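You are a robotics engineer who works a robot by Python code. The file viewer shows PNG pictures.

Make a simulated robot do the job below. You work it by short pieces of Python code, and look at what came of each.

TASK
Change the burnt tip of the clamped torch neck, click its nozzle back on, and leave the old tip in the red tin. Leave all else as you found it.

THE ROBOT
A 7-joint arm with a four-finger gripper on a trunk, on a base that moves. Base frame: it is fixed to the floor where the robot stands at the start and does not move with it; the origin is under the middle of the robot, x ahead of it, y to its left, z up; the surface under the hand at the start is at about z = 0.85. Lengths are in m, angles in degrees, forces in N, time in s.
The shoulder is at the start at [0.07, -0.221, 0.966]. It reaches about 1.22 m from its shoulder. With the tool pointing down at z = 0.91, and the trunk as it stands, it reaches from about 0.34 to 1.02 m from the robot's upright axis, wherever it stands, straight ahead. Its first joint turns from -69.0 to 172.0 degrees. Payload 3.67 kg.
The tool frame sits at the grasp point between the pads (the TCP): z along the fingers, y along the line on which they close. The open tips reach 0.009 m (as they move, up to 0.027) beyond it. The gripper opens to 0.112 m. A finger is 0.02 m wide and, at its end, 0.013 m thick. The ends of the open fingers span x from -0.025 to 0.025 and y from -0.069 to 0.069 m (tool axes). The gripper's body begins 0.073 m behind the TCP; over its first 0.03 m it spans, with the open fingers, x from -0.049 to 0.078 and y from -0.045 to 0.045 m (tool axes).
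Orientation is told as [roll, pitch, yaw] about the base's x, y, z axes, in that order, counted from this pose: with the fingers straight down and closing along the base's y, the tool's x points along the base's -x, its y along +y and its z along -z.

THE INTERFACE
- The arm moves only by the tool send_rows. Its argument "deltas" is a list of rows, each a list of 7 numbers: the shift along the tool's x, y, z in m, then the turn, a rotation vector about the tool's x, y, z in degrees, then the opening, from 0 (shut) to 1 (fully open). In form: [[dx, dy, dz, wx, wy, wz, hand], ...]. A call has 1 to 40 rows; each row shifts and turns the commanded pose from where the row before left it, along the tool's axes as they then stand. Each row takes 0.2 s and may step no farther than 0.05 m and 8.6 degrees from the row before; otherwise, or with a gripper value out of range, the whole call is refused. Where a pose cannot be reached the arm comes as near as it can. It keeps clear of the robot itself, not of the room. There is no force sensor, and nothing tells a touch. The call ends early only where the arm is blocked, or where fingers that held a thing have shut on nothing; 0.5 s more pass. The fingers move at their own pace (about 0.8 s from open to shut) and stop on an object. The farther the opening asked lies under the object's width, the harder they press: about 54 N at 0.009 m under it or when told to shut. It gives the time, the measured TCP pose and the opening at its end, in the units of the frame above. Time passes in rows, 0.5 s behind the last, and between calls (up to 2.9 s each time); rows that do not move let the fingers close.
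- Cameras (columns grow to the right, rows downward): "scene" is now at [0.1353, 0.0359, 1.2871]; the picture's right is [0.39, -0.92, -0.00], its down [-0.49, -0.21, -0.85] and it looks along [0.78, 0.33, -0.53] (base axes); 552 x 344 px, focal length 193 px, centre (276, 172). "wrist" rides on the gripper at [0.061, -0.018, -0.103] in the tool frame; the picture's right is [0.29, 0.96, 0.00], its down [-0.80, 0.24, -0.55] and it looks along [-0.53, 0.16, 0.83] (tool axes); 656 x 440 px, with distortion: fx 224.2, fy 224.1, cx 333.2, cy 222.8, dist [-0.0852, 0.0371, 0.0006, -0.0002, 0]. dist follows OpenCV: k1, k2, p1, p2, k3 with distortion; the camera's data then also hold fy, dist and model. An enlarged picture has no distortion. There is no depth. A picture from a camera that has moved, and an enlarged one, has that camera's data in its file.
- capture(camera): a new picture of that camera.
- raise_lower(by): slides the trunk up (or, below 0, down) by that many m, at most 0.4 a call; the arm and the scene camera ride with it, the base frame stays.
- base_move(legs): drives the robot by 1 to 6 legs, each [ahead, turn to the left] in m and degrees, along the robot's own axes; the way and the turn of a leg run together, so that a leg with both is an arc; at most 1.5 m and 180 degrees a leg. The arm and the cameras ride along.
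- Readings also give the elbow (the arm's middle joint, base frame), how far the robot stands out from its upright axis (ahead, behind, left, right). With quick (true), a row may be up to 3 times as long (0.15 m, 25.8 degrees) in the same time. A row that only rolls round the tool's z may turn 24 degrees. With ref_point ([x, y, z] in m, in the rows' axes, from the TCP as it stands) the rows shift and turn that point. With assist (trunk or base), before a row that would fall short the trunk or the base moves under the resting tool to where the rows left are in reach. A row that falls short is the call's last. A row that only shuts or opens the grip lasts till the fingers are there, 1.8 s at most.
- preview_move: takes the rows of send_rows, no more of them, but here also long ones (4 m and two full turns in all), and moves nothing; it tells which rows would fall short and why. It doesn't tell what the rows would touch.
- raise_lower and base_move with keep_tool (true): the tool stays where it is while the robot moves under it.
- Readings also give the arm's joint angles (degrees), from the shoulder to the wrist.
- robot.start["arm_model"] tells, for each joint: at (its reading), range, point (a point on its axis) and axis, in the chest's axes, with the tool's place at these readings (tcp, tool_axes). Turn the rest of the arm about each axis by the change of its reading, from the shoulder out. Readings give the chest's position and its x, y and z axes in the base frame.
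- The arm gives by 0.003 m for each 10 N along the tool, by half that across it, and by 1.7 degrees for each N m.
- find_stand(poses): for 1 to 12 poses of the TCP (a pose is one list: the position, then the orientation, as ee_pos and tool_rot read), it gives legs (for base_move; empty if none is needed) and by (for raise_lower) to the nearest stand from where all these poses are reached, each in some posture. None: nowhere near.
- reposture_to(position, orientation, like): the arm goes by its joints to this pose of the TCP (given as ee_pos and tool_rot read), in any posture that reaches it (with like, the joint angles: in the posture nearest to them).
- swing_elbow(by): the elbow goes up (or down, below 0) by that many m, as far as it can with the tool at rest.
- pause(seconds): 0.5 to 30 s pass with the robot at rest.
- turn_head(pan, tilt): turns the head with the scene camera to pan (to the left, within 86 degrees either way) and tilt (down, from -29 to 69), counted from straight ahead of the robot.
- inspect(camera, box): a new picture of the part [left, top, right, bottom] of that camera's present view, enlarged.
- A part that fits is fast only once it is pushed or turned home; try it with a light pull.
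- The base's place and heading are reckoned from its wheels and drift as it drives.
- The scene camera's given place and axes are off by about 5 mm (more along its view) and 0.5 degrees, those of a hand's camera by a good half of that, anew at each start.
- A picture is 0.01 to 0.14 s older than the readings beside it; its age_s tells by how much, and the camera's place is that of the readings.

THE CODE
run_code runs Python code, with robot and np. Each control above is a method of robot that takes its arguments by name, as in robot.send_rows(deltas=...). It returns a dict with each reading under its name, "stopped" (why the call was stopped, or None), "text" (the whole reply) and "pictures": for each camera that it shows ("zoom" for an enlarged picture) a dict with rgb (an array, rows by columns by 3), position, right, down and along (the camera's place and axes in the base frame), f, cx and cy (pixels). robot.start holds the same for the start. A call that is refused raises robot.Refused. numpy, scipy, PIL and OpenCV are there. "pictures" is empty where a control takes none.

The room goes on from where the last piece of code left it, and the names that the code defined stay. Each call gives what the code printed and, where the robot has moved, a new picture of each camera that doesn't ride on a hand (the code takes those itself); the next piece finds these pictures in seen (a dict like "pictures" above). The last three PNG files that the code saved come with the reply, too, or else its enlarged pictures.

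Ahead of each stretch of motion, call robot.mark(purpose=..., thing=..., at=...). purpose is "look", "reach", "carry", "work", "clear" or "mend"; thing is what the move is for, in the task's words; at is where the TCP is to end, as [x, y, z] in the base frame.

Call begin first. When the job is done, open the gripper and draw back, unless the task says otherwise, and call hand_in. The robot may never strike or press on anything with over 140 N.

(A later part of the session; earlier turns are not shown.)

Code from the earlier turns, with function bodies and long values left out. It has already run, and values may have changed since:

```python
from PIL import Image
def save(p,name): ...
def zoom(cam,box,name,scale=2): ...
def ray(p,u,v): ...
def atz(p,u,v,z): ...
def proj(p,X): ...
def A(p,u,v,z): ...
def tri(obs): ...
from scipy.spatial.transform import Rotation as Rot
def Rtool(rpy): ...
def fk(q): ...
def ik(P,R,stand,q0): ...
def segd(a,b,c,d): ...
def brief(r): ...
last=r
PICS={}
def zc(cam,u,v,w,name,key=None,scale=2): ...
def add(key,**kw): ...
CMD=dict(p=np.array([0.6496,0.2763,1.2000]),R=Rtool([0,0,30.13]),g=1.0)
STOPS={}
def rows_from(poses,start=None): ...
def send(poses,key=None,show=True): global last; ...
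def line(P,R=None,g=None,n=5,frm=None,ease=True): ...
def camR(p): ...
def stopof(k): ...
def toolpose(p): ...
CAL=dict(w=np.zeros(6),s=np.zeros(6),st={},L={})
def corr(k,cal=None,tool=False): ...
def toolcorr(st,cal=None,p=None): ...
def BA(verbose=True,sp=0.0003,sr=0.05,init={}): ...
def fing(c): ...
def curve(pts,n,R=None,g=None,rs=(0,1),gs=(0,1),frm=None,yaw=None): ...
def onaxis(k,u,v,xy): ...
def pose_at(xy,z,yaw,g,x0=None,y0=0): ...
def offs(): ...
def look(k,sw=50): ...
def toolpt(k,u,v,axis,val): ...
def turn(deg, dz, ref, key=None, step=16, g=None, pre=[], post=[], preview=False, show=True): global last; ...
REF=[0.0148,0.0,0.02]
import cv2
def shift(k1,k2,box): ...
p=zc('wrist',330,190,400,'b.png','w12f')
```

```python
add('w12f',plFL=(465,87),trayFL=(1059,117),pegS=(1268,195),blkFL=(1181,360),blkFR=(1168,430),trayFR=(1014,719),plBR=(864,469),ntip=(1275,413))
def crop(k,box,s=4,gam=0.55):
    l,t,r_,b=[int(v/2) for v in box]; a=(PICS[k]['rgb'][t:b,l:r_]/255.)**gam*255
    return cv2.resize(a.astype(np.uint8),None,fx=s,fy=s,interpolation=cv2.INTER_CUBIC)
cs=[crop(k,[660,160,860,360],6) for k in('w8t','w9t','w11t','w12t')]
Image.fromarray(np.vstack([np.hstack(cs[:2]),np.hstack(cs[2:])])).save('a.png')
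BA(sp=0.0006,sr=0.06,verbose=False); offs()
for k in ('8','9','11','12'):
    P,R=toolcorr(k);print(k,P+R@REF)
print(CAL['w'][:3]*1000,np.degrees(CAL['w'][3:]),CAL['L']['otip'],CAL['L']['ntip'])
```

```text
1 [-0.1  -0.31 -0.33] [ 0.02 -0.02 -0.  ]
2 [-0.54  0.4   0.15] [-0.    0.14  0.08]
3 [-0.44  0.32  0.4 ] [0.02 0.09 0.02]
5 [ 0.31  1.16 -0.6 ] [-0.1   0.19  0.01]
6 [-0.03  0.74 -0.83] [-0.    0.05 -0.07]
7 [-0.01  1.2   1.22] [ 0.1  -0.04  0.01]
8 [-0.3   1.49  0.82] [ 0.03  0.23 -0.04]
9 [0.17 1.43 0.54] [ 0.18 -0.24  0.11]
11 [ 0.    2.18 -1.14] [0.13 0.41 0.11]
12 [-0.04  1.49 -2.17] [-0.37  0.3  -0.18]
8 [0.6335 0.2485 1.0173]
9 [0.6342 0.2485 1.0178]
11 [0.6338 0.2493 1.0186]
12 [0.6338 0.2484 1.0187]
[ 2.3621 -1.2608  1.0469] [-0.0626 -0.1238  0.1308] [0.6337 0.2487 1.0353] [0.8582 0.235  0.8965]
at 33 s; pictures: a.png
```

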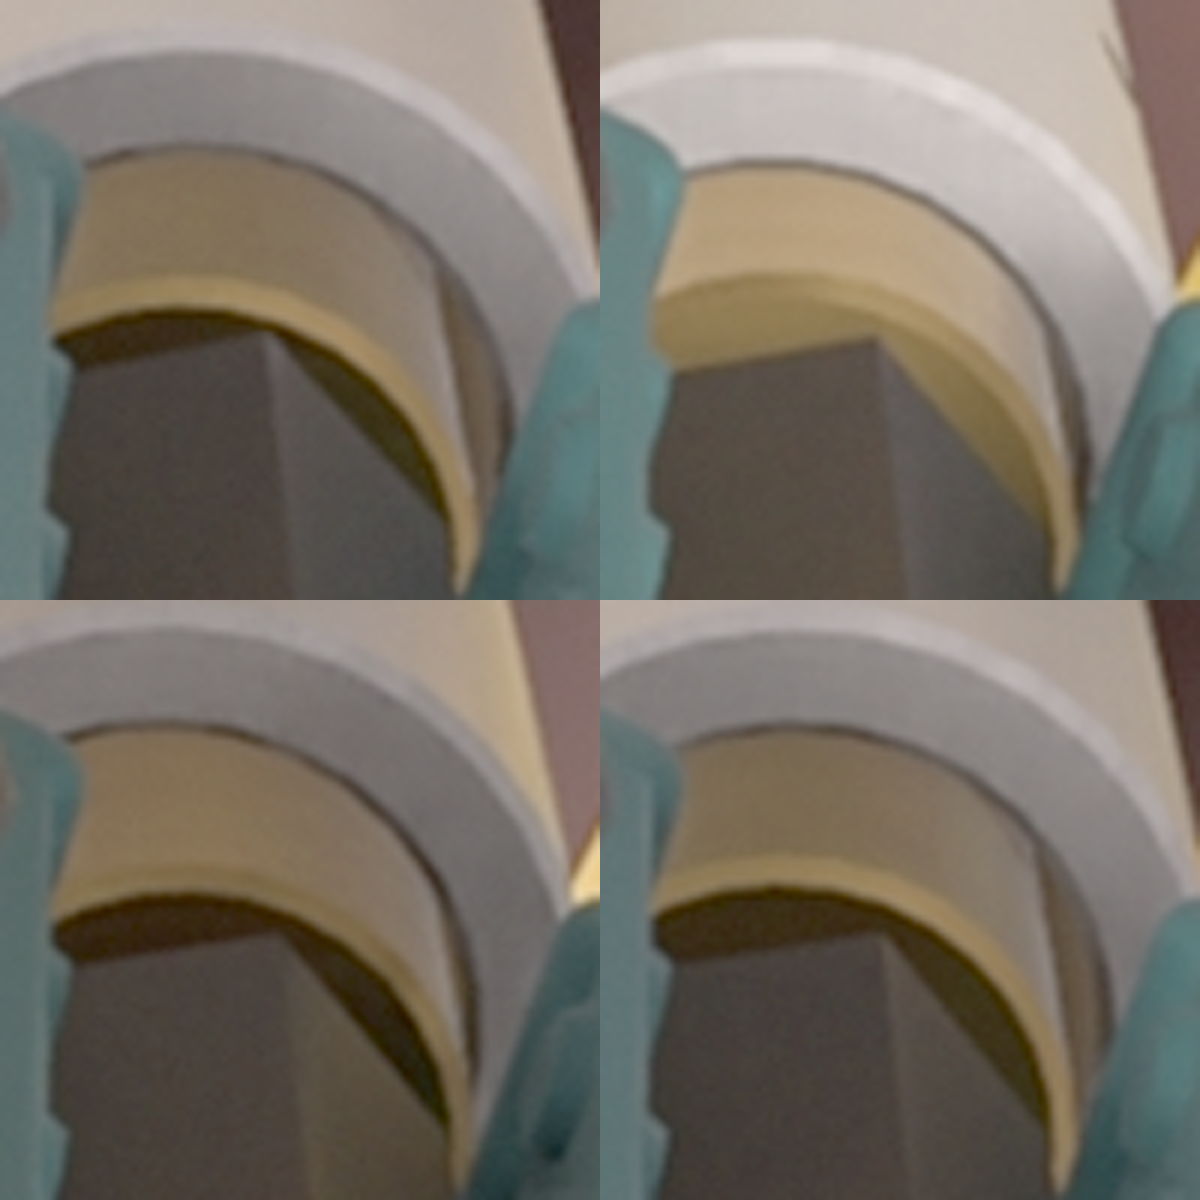

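```python
def raw(rows,key=None,show=True):
    global last
    rows=[[float(v) for v in r_] for r_ in rows]
    r=robot.send_rows(deltas=rows); last=r
    for row in rows:
        CMD['p']=CMD['p']+CMD['R']@np.array(row[:3]); CMD['R']=CMD['R']@Rot.from_rotvec(np.radians(row[3:6])).as_matrix(); CMD['g']=row[6]
    if r['stopped']: print('STOPPED',r['text'])
    if show: brief(r); print('meas-cmd mm',(np.array(r['ee_pos'])-CMD['p'])*1000,'rot',np.degrees(Rot.from_matrix(Rtool(r['tool_rot'])@CMD['R'].T).as_rotvec()))
    if key: STOPS[key]=dict(r={k:v for k,v in r.items() if k!='pictures'},p=CMD['p'].copy(),R=CMD['R'].copy())
    return r
def rollrows(deg,g):
    n=int(np.ceil(abs(deg)/23.5))+1; w=np.ones(n); w[0]=w[-1]=0.5; w/=w.sum()
    return [[0,0,0,0,0,-deg*a,g] for a in w]
rows=[[0,0,0.0028,0,0,0,0],[0,0,0,0,0,0,0.5]]+rollrows(-360,0.5)
print(robot.preview_move(deltas=[[float(v) for v in r_] for r_ in rows])['text'])
r=raw(rows,'13')
look('13')
```

```text
every row is in reach
{'stopped': None, 'clock': 37.7, 'ee_pos': [0.6312, 0.2328, 1.0404], 'tool_rot': [-0.1, 0.1, -97.0], 'finger_gap': 0.0556, 'joint angles': [164.5, -8.0, 8.0, 115.0, 7.5, -48.7, 132.1], 'elbow': [0.3207, 0.0086, 1.5508], 'chest position': [0.0381, 0.0097, 1.0651], 'robot x, y, heading': [0.0405, 0.0074, 30.1]}
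meas-cmd mm [-0.8887  0.4742  2.2   ] rot [0.1114 0.0871 0.0001]
cam-cmd mm [0.1407 0.392  2.0089] [ 0.0572  0.1551 -0.0425]
at 38 s; pictures: scene, a.png, c.png
```

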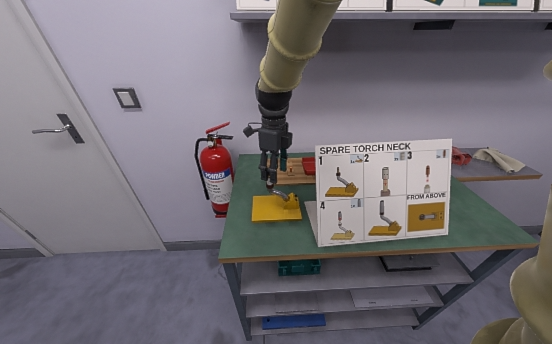

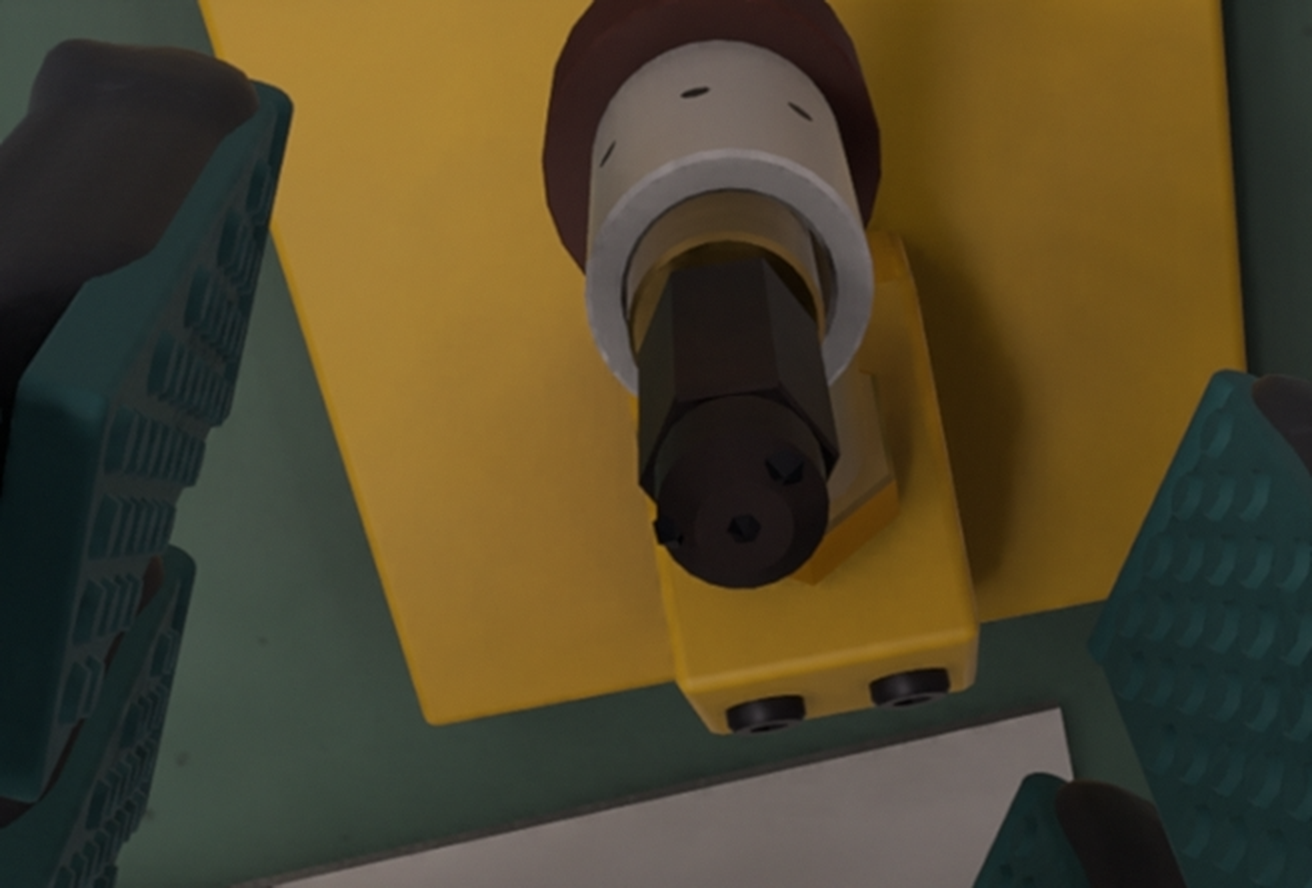

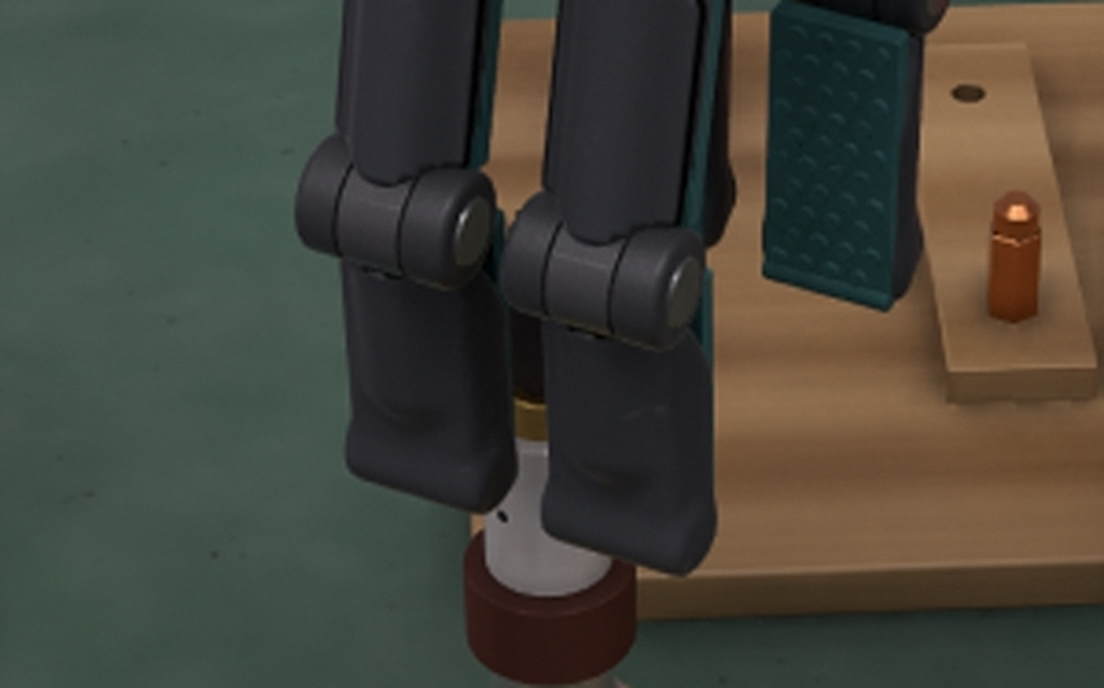

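```python
P,R=toolcorr('13'); zt=P[2]-(1.0353+0.0013)
t=toolpt('w13t',744,527,2,zt); print(t)
r=raw([[t[0]-0.0151,t[1]-0.0001,0.0025,0,0,0,0.3],[0,0,0,0,0,0,0]],'14')
zc('wrist',335,185,130,'b.png','w14t')
def camz():
    return toolpose(robot.capture(camera='wrist')['pictures']['wrist'])[0][2]
z0=(camz()+r['ee_pos'][2])/2; print(z0)
tot=0
for i,(a,dz) in enumerate([(120,0.003),(120,0.0005),(120,0.0005)]):
    r=turn(a,dz,REF,'15',step=8.5); tot+=a
    z=(camz()+r['ee_pos'][2])/2; print(tot,(z-z0)*1000)
    if r['stopped'] or z-z0>tot/360*0.0013+0.0013: break
look('15')
```

```text
[0.0157 0.0005 0.0036]
{'stopped': None, 'clock': 38.4, 'ee_pos': [0.6319, 0.2336, 1.0388], 'tool_rot': [0.0, 0.2, -97.3], 'finger_gap': 0.0112, 'joint angles': [164.4, -8.1, 8.0, 115.0, 7.6, -48.4, 132.2], 'elbow': [0.3191, 0.0092, 1.5508], 'chest position': [0.0378, 0.01, 1.0652], 'robot x, y, heading': [0.0405, 0.0074, 30.1]}
meas-cmd mm [-0.703   0.7658  3.1   ] rot [ 0.1984 -0.0249 -0.3   ]
1.0380110586690652
{'stopped': None, 'clock': 42.2, 'ee_pos': [0.6493, 0.254, 1.0392], 'tool_rot': [-0.2, -0.3, 23.2], 'finger_gap': 0.0106, 'joint angles': [153.0, 17.5, 30.6, 111.5, -33.8, -56.6, 49.5], 'elbow': [0.5009, -0.1382, 1.497], 'chest position': [0.0382, 0.0101, 1.065], 'robot x, y, heading': [0.0405, 0.0074, 30.1]}
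meas-cmd mm [1.2699 0.6933 0.5   ] rot [-0.0663 -0.3544  0.1995]
120 0.08244351600472655
{'stopped': None, 'clock': 45.7, 'ee_pos': [0.6211, 0.258, 1.0398], 'tool_rot': [-0.1, -0.4, 143.2], 'finger_gap': 0.0106, 'joint angles': [137.8, 32.8, 54.8, 113.7, -54.8, -71.9, -50.4], 'elbow': [0.6113, -0.2086, 1.3888], 'chest position': [0.0379, 0.0102, 1.0653], 'robot x, y, heading': [0.0405, 0.0074, 30.1]}
meas-cmd mm [-1.4869  1.5693  0.6   ] rot [0.3201 0.2598 0.1997]
240 1.7198143020327183
{'stopped': None, 'clock': 49.3, 'ee_pos': [0.6322, 0.2335, 1.0392], 'tool_rot': [0.0, -0.2, -97.1], 'finger_gap': 0.0106, 'joint angles': [124.4, 41.1, 71.8, 114.8, -64.6, -84.9, -164.5], 'elbow': [0.6693, -0.2424, 1.2907], 'chest position': [0.038, 0.0098, 1.0652], 'robot x, y, heading': [0.0405, 0.0074, 30.1]}
meas-cmd mm [-0.403   0.6658 -0.5   ] rot [-0.1985  0.0245 -0.1   ]
360 1.3215373734920544
cam-cmd mm [-0.3764  1.3341 -0.2348] [-0.2494  0.044  -0.0443]
at 49 s; pictures: scene, b.png, a.png, c.png
```

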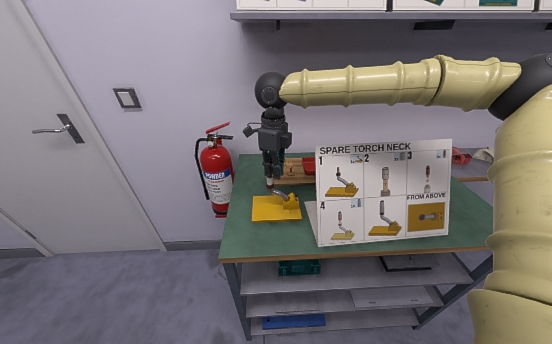

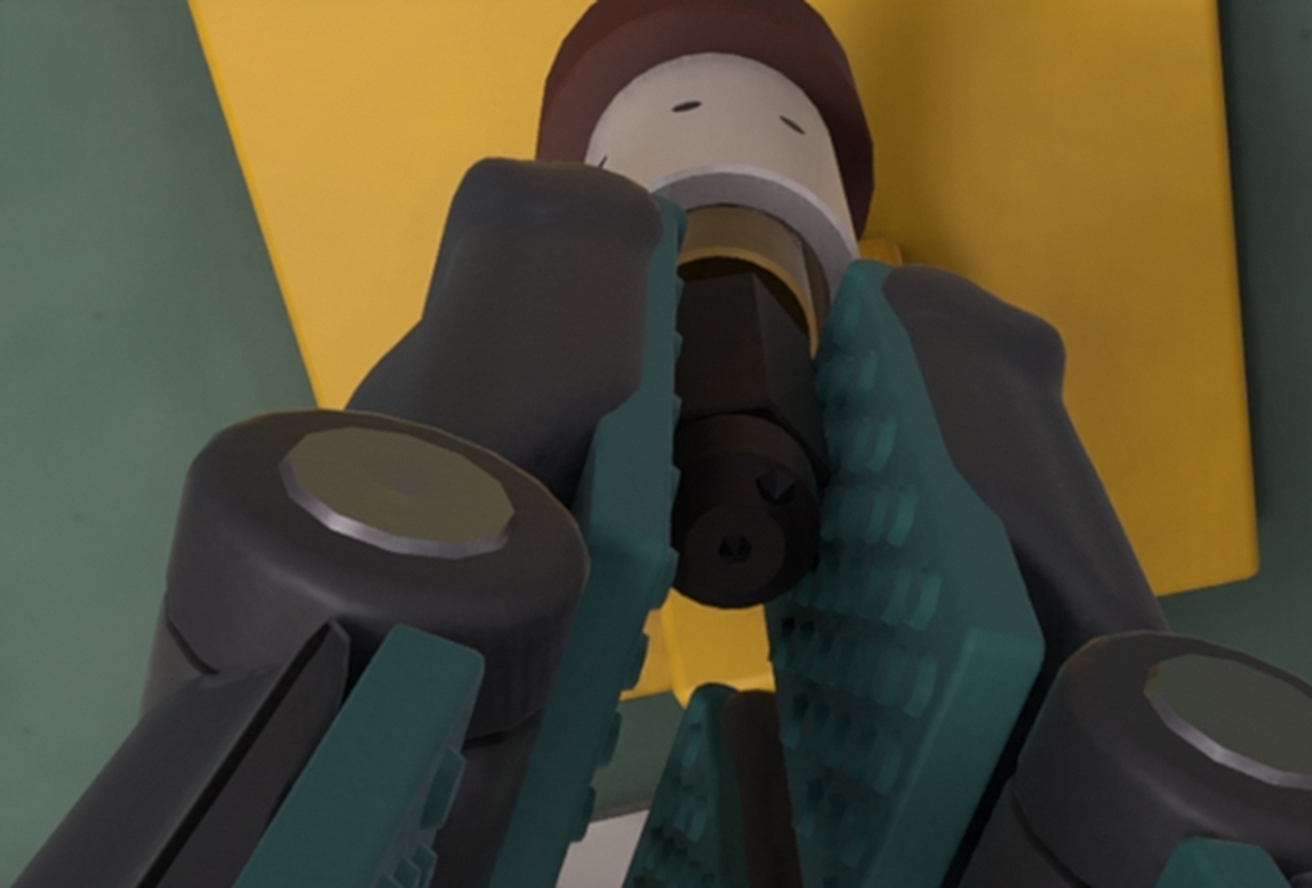

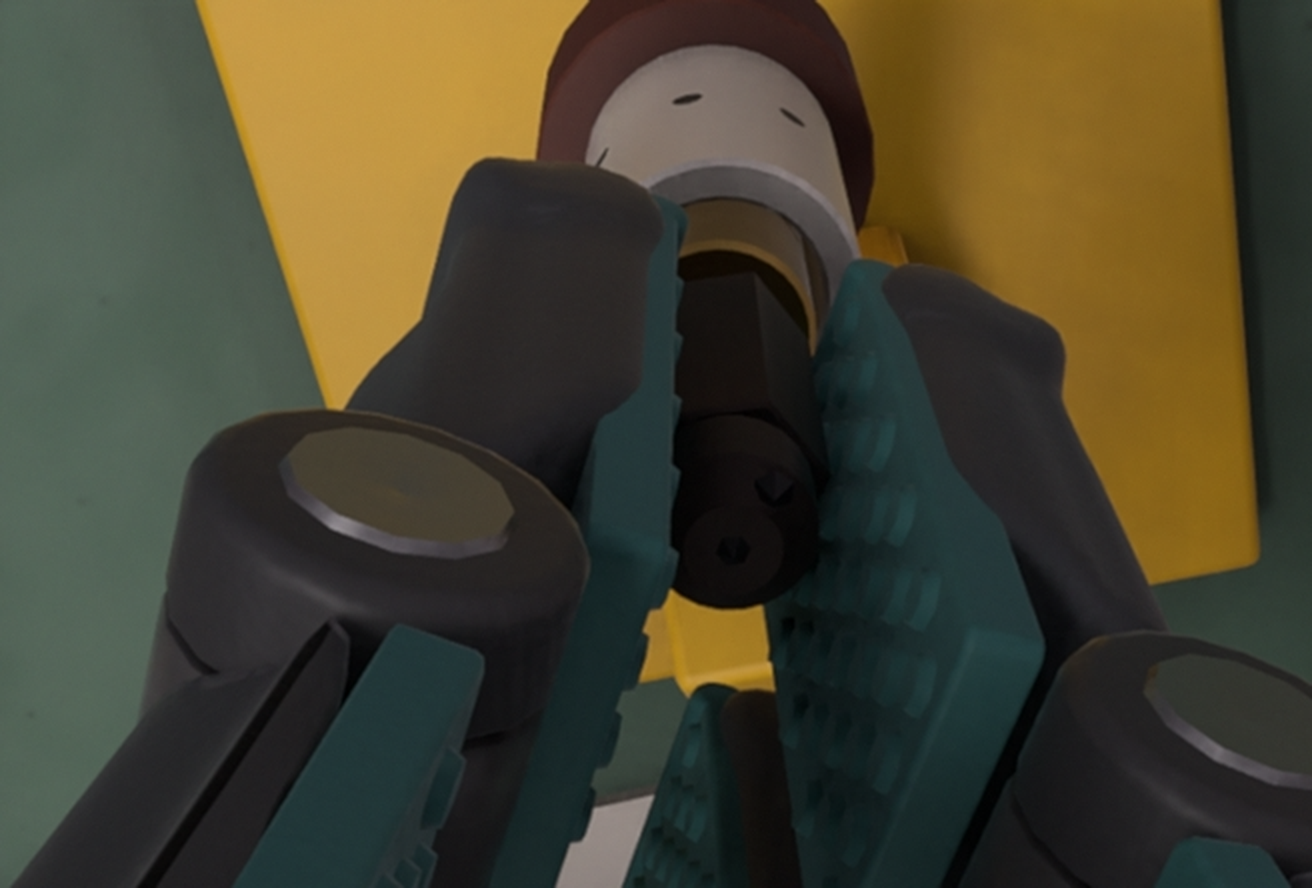

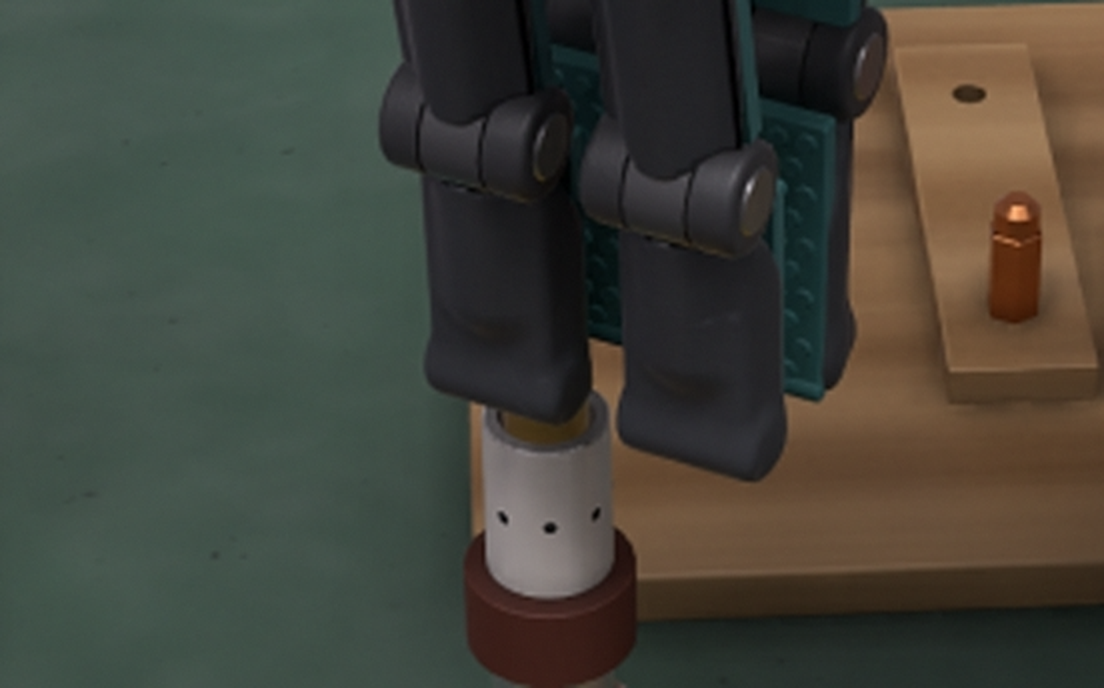

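```python
r=send(line(CMD['p']+[0,0,0.003],n=2),'16')
look('16'); print(shift('w15t','w16t',[540,0,880,190]))
```

```text
{'stopped': None, 'clock': 49.8, 'ee_pos': [0.6323, 0.2335, 1.0393], 'tool_rot': [0.0, -0.5, -97.1], 'finger_gap': 0.0106, 'joint angles': [124.5, 41.0, 71.7, 114.8, -64.5, -85.0, -164.4], 'elbow': [0.668, -0.2439, 1.2904], 'chest position': [0.0383, 0.0101, 1.0651], 'robot x, y, heading': [0.0405, 0.0074, 30.1]}
meas-cmd mm [-0.303   0.6658 -3.4   ] rot [-0.4962  0.0614 -0.1   ]
cam-cmd mm [ 0.2164  2.3361 -2.9341] [-0.3543  0.1247 -0.1014]
[ 0.2701 -0.5453]
at 50 s; pictures: scene, a.png, c.png
```

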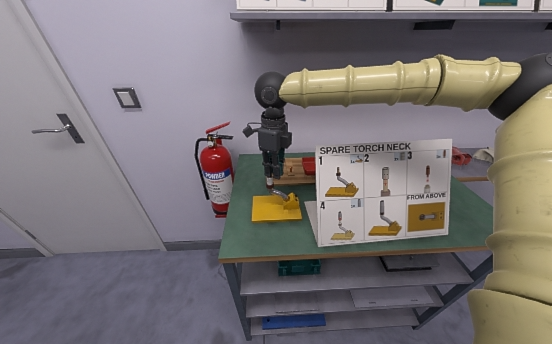

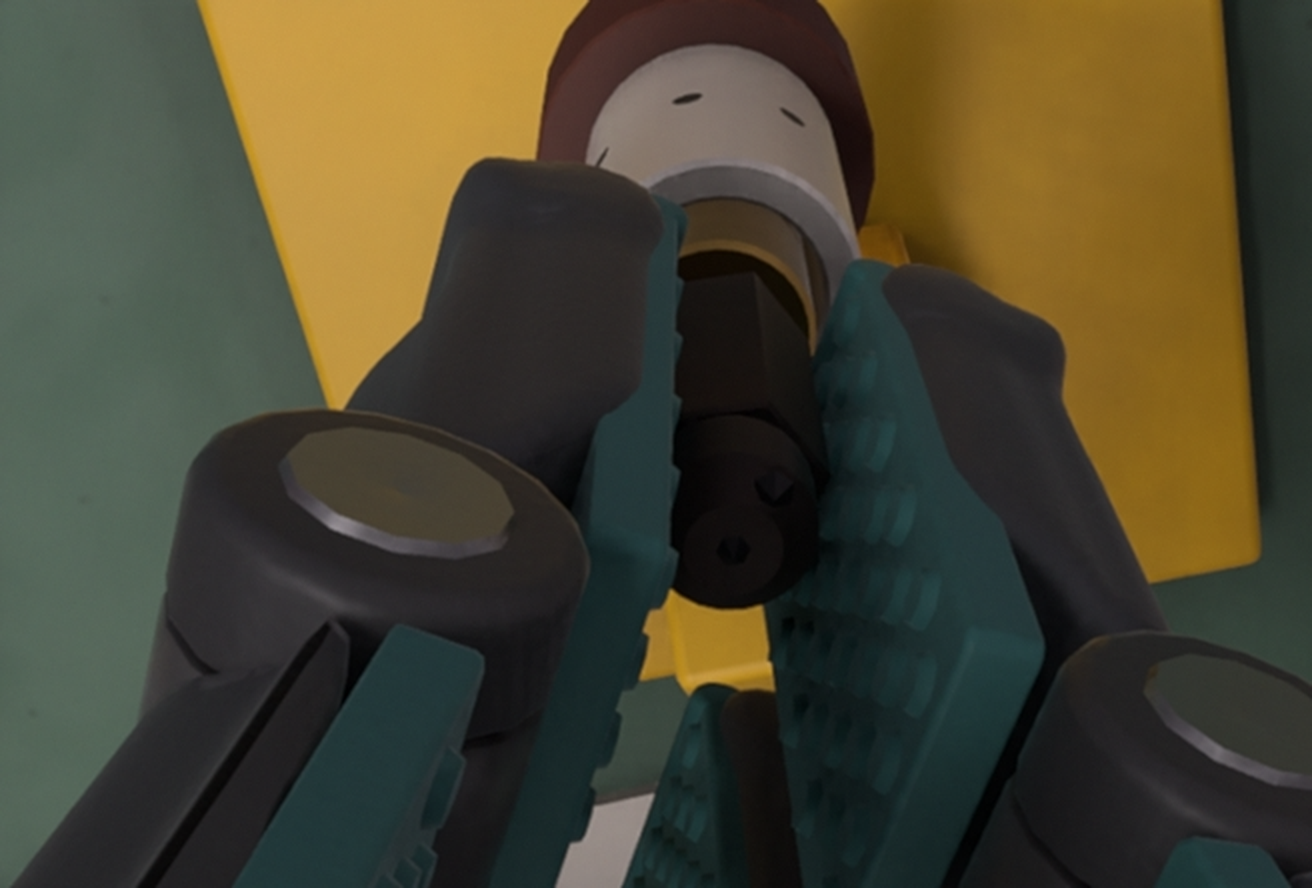

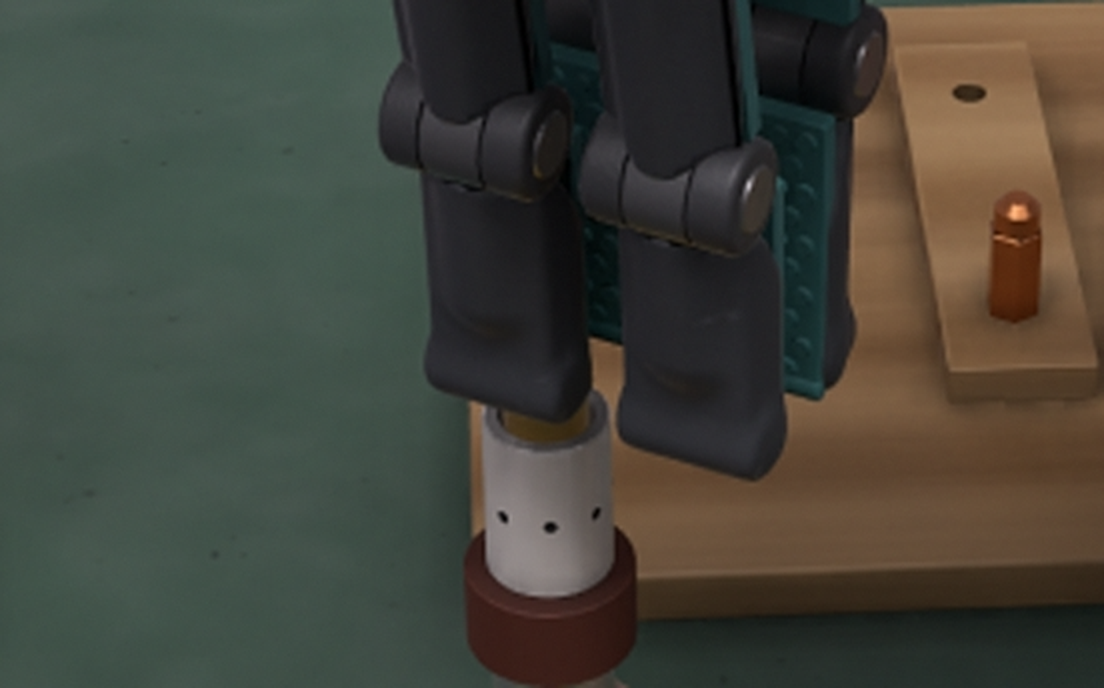

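```python
rows=[[0,0,0.0033,0,0,0,0],[0,0,0,0,0,0,0.5]]+rollrows(-360,0.5)
for r_ in rows[2:]: r_[2]=0.0010/(len(rows)-2)
r=raw(rows,'17')
zc('wrist',335,185,130,'b.png','w17t')
r=raw([[0,0,0,0,0,0,0]],'18')
zc('wrist',335,185,130,'b.png','w18t')
z0=(camz()+r['ee_pos'][2])/2; print(z0,CMD['p'])
tot=0
for i,(a,dz) in enumerate([(120,z0-CMD['p'][2]+0.0028),(120,0.0005),(120,0.0005)]):
    r=turn(a,dz,REF,'19',step=8.5); tot+=a
    z=(camz()+r['ee_pos'][2])/2; print(tot,(z-z0)*1000)
    if r['stopped'] or z-z0>tot/360*0.0013+0.0015: break
look('19')
```

```text
{'stopped': None, 'clock': 54.5, 'ee_pos': [0.6327, 0.2335, 1.0392], 'tool_rot': [-0.2, -0.1, -97.3], 'finger_gap': 0.0561, 'joint angles': [163.8, -5.5, 10.0, 114.8, 3.2, -48.6, 136.4], 'elbow': [0.3366, -0.0098, 1.5526], 'chest position': [0.0383, 0.0098, 1.0655], 'robot x, y, heading': [0.0405, 0.0074, 30.1]}
meas-cmd mm [0.097  0.6658 0.8   ] rot [-0.0743  0.2109 -0.3002]
{'stopped': None, 'clock': 55.2, 'ee_pos': [0.6327, 0.2336, 1.0392], 'tool_rot': [-0.2, -0.1, -97.3], 'finger_gap': 0.0107, 'joint angles': [163.8, -5.5, 9.9, 114.8, 3.2, -48.6, 136.3], 'elbow': [0.3352, -0.0096, 1.5519], 'chest position': [0.0379, 0.0099, 1.0655], 'robot x, y, heading': [0.0405, 0.0074, 30.1]}
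meas-cmd mm [0.097  0.7658 0.8   ] rot [-0.0743  0.2109 -0.3002]
1.0389266138615274 [0.6326 0.2328 1.0384]
{'stopped': None, 'clock': 58.9, 'ee_pos': [0.648, 0.2551, 1.0379], 'tool_rot': [0.0, -0.1, 23.3], 'finger_gap': 0.0107, 'joint angles': [151.7, 19.5, 32.8, 111.4, -36.4, -58.3, 51.6], 'elbow': [0.5136, -0.148, 1.4869], 'chest position': [0.0393, 0.0106, 1.0641], 'robot x, y, heading': [0.0405, 0.0074, 30.1]}
meas-cmd mm [-0.0301  1.7933 -3.8266] rot [ 0.0393 -0.0919  0.3   ]
120 -0.33809410667795525
{'stopped': None, 'clock': 62.4, 'ee_pos': [0.6217, 0.2581, 1.0397], 'tool_rot': [-0.1, -0.3, 143.3], 'finger_gap': 0.0109, 'joint angles': [136.3, 33.6, 56.8, 113.6, -55.9, -73.6, -49.6], 'elbow': [0.6231, -0.2109, 1.3774], 'chest position': [0.039, 0.0104, 1.0637], 'robot x, y, heading': [0.0405, 0.0074, 30.1]}
meas-cmd mm [-0.8869  1.6693 -2.5266] rot [0.2599 0.1801 0.2997]
240 0.8359827454758051
{'stopped': None, 'clock': 65.9, 'ee_pos': [0.6316, 0.2334, 1.039], 'tool_rot': [0.0, -0.4, -96.8], 'finger_gap': 0.0109, 'joint angles': [123.0, 41.3, 73.4, 114.7, -65.3, -86.0, -164.3], 'elbow': [0.6768, -0.243, 1.2837], 'chest position': [0.039, 0.0096, 1.0659], 'robot x, y, heading': [0.0405, 0.0074, 30.1]}
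meas-cmd mm [-1.003   0.5658 -3.7266] rot [-0.3971  0.0481  0.2   ]
360 0.4213537189239336
cam-cmd mm [ 0.7194  2.0174 -3.0307] [-0.2836  0.0798  0.1927]
at 66 s; pictures: scene, b.png, a.png, c.png
```

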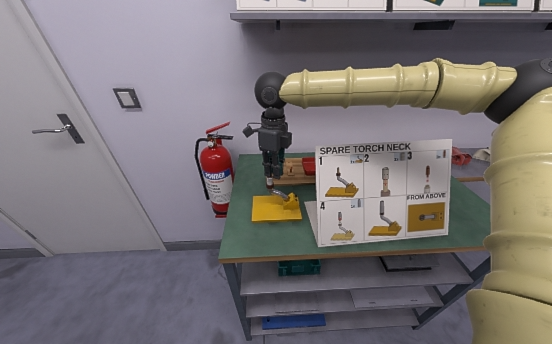

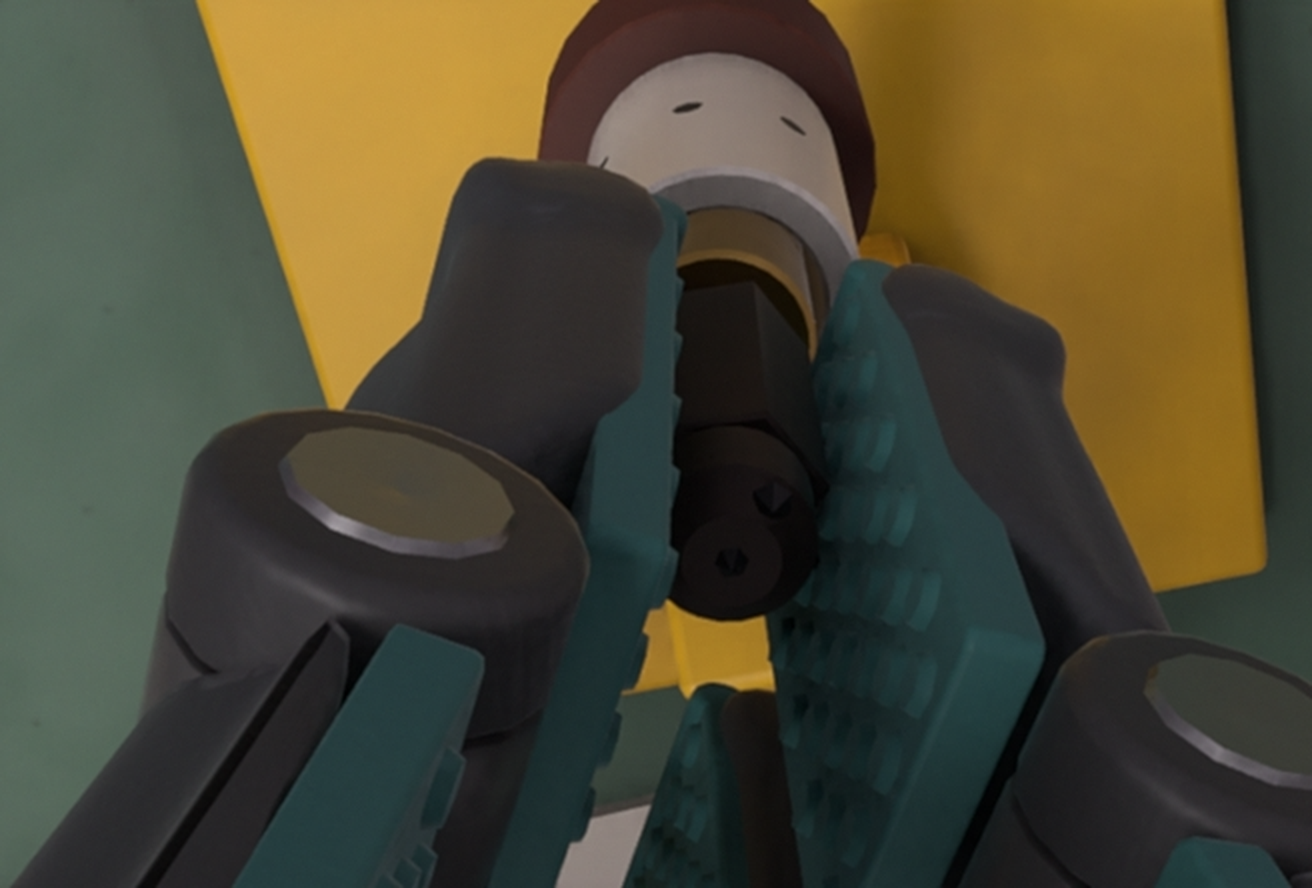

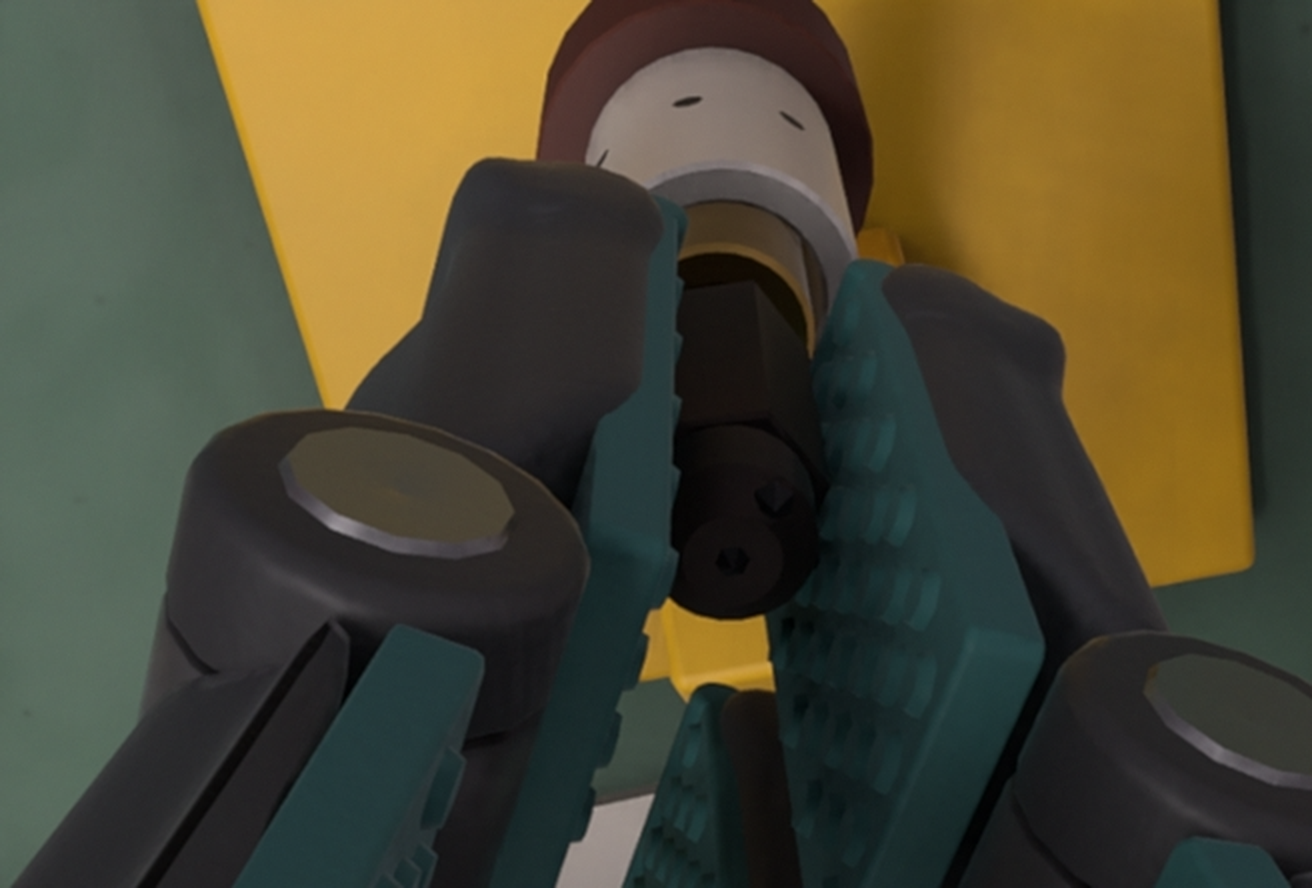

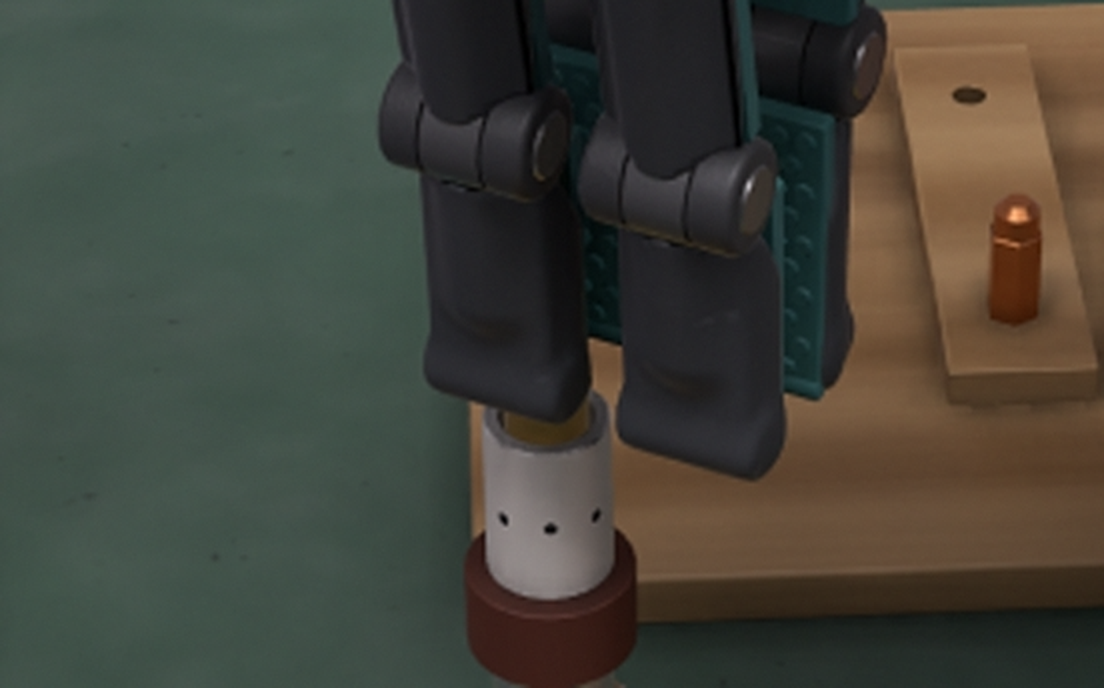

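```python
def unscrew(k):
    z=(camz()+last['ee_pos'][2])/2
    rows=[[0,0,CMD['p'][2]-z,0,0,0,0],[0,0,0,0,0,0,0.5]]+rollrows(-360,0.5)
    for r_ in rows[2:]: r_[2]=0.0006/(len(rows)-2)
    r=raw(rows,str(k),show=False)
    if r['stopped']: return
    zc('wrist',335,185,130,'b.png','w%dt'%k)
    r=raw([[0,0,0,0,0,0,0]],str(k+1))
    zc('wrist',335,185,130,'b.png','w%dt'%(k+1))
    z0=(camz()+r['ee_pos'][2])/2; print(z0,CMD['p'])
    tot=0
    for i,(a,dz) in enumerate([(120,z0-CMD['p'][2]+0.0028),(120,0.0005),(120,0.0005)]):
        r=turn(a,dz,REF,str(k+2),step=8.5); tot+=a
        z=(camz()+r['ee_pos'][2])/2; print(tot,(z-z0)*1000)
        if r['stopped'] or z-z0>tot/360*0.0013+0.0015: break
    look(str(k+2))
unscrew(20)
```

```text
{'stopped': None, 'clock': 71.2, 'ee_pos': [0.633, 0.2344, 1.0386], 'tool_rot': [-0.4, -0.1, -97.2], 'finger_gap': 0.0108, 'joint angles': [163.1, -1.9, 12.4, 114.8, -2.1, -48.5, 141.0], 'elbow': [0.3578, -0.0298, 1.5493], 'chest position': [0.0376, 0.01, 1.0651], 'robot x, y, heading': [0.0405, 0.0074, 30.1]}
meas-cmd mm [ 0.397   1.5658 -0.148 ] rot [-0.0498  0.4093 -0.2003]
1.0383874410034495 [0.6326 0.2328 1.0387]
{'stopped': None, 'clock': 74.9, 'ee_pos': [0.6493, 0.2543, 1.0389], 'tool_rot': [0.0, -0.2, 23.0], 'finger_gap': 0.0108, 'joint angles': [149.9, 22.0, 35.8, 111.4, -40.1, -60.3, 55.0], 'elbow': [0.5333, -0.1613, 1.4715], 'chest position': [0.0381, 0.0102, 1.0654], 'robot x, y, heading': [0.0405, 0.0074, 30.1]}
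meas-cmd mm [ 1.2699  0.9933 -2.2874] rot [ 0.0781 -0.1841 -0.    ]
120 0.309009433814289
{'stopped': None, 'clock': 78.5, 'ee_pos': [0.6228, 0.258, 1.0388], 'tool_rot': [-0.1, -0.2, 143.3], 'finger_gap': 0.0108, 'joint angles': [134.5, 34.6, 59.1, 113.8, -57.6, -74.9, -48.3], 'elbow': [0.6289, -0.2135, 1.3632], 'chest position': [0.0383, 0.0103, 1.0662], 'robot x, y, heading': [0.0405, 0.0074, 30.1]}
meas-cmd mm [ 0.2131  1.5693 -2.8874] rot [0.2    0.1001 0.2998]
240 0.49954847262778657
{'stopped': None, 'clock': 82.2, 'ee_pos': [0.6326, 0.2346, 1.0404], 'tool_rot': [-0.1, -0.3, -97.2], 'finger_gap': 0.0108, 'joint angles': [121.6, 41.6, 75.2, 114.6, -65.9, -87.1, -163.5], 'elbow': [0.6796, -0.2448, 1.2714], 'chest position': [0.0389, 0.0101, 1.0646], 'robot x, y, heading': [0.0405, 0.0074, 30.1]}
meas-cmd mm [-0.003   1.7658 -1.7874] rot [-0.2853  0.1363 -0.2003]
360 1.5432715503704841
cam-cmd mm [-0.5812  2.006  -2.726 ] [-0.2564  0.1064 -0.1292]
at 82 s; pictures: scene, b.png, a.png, c.png
```

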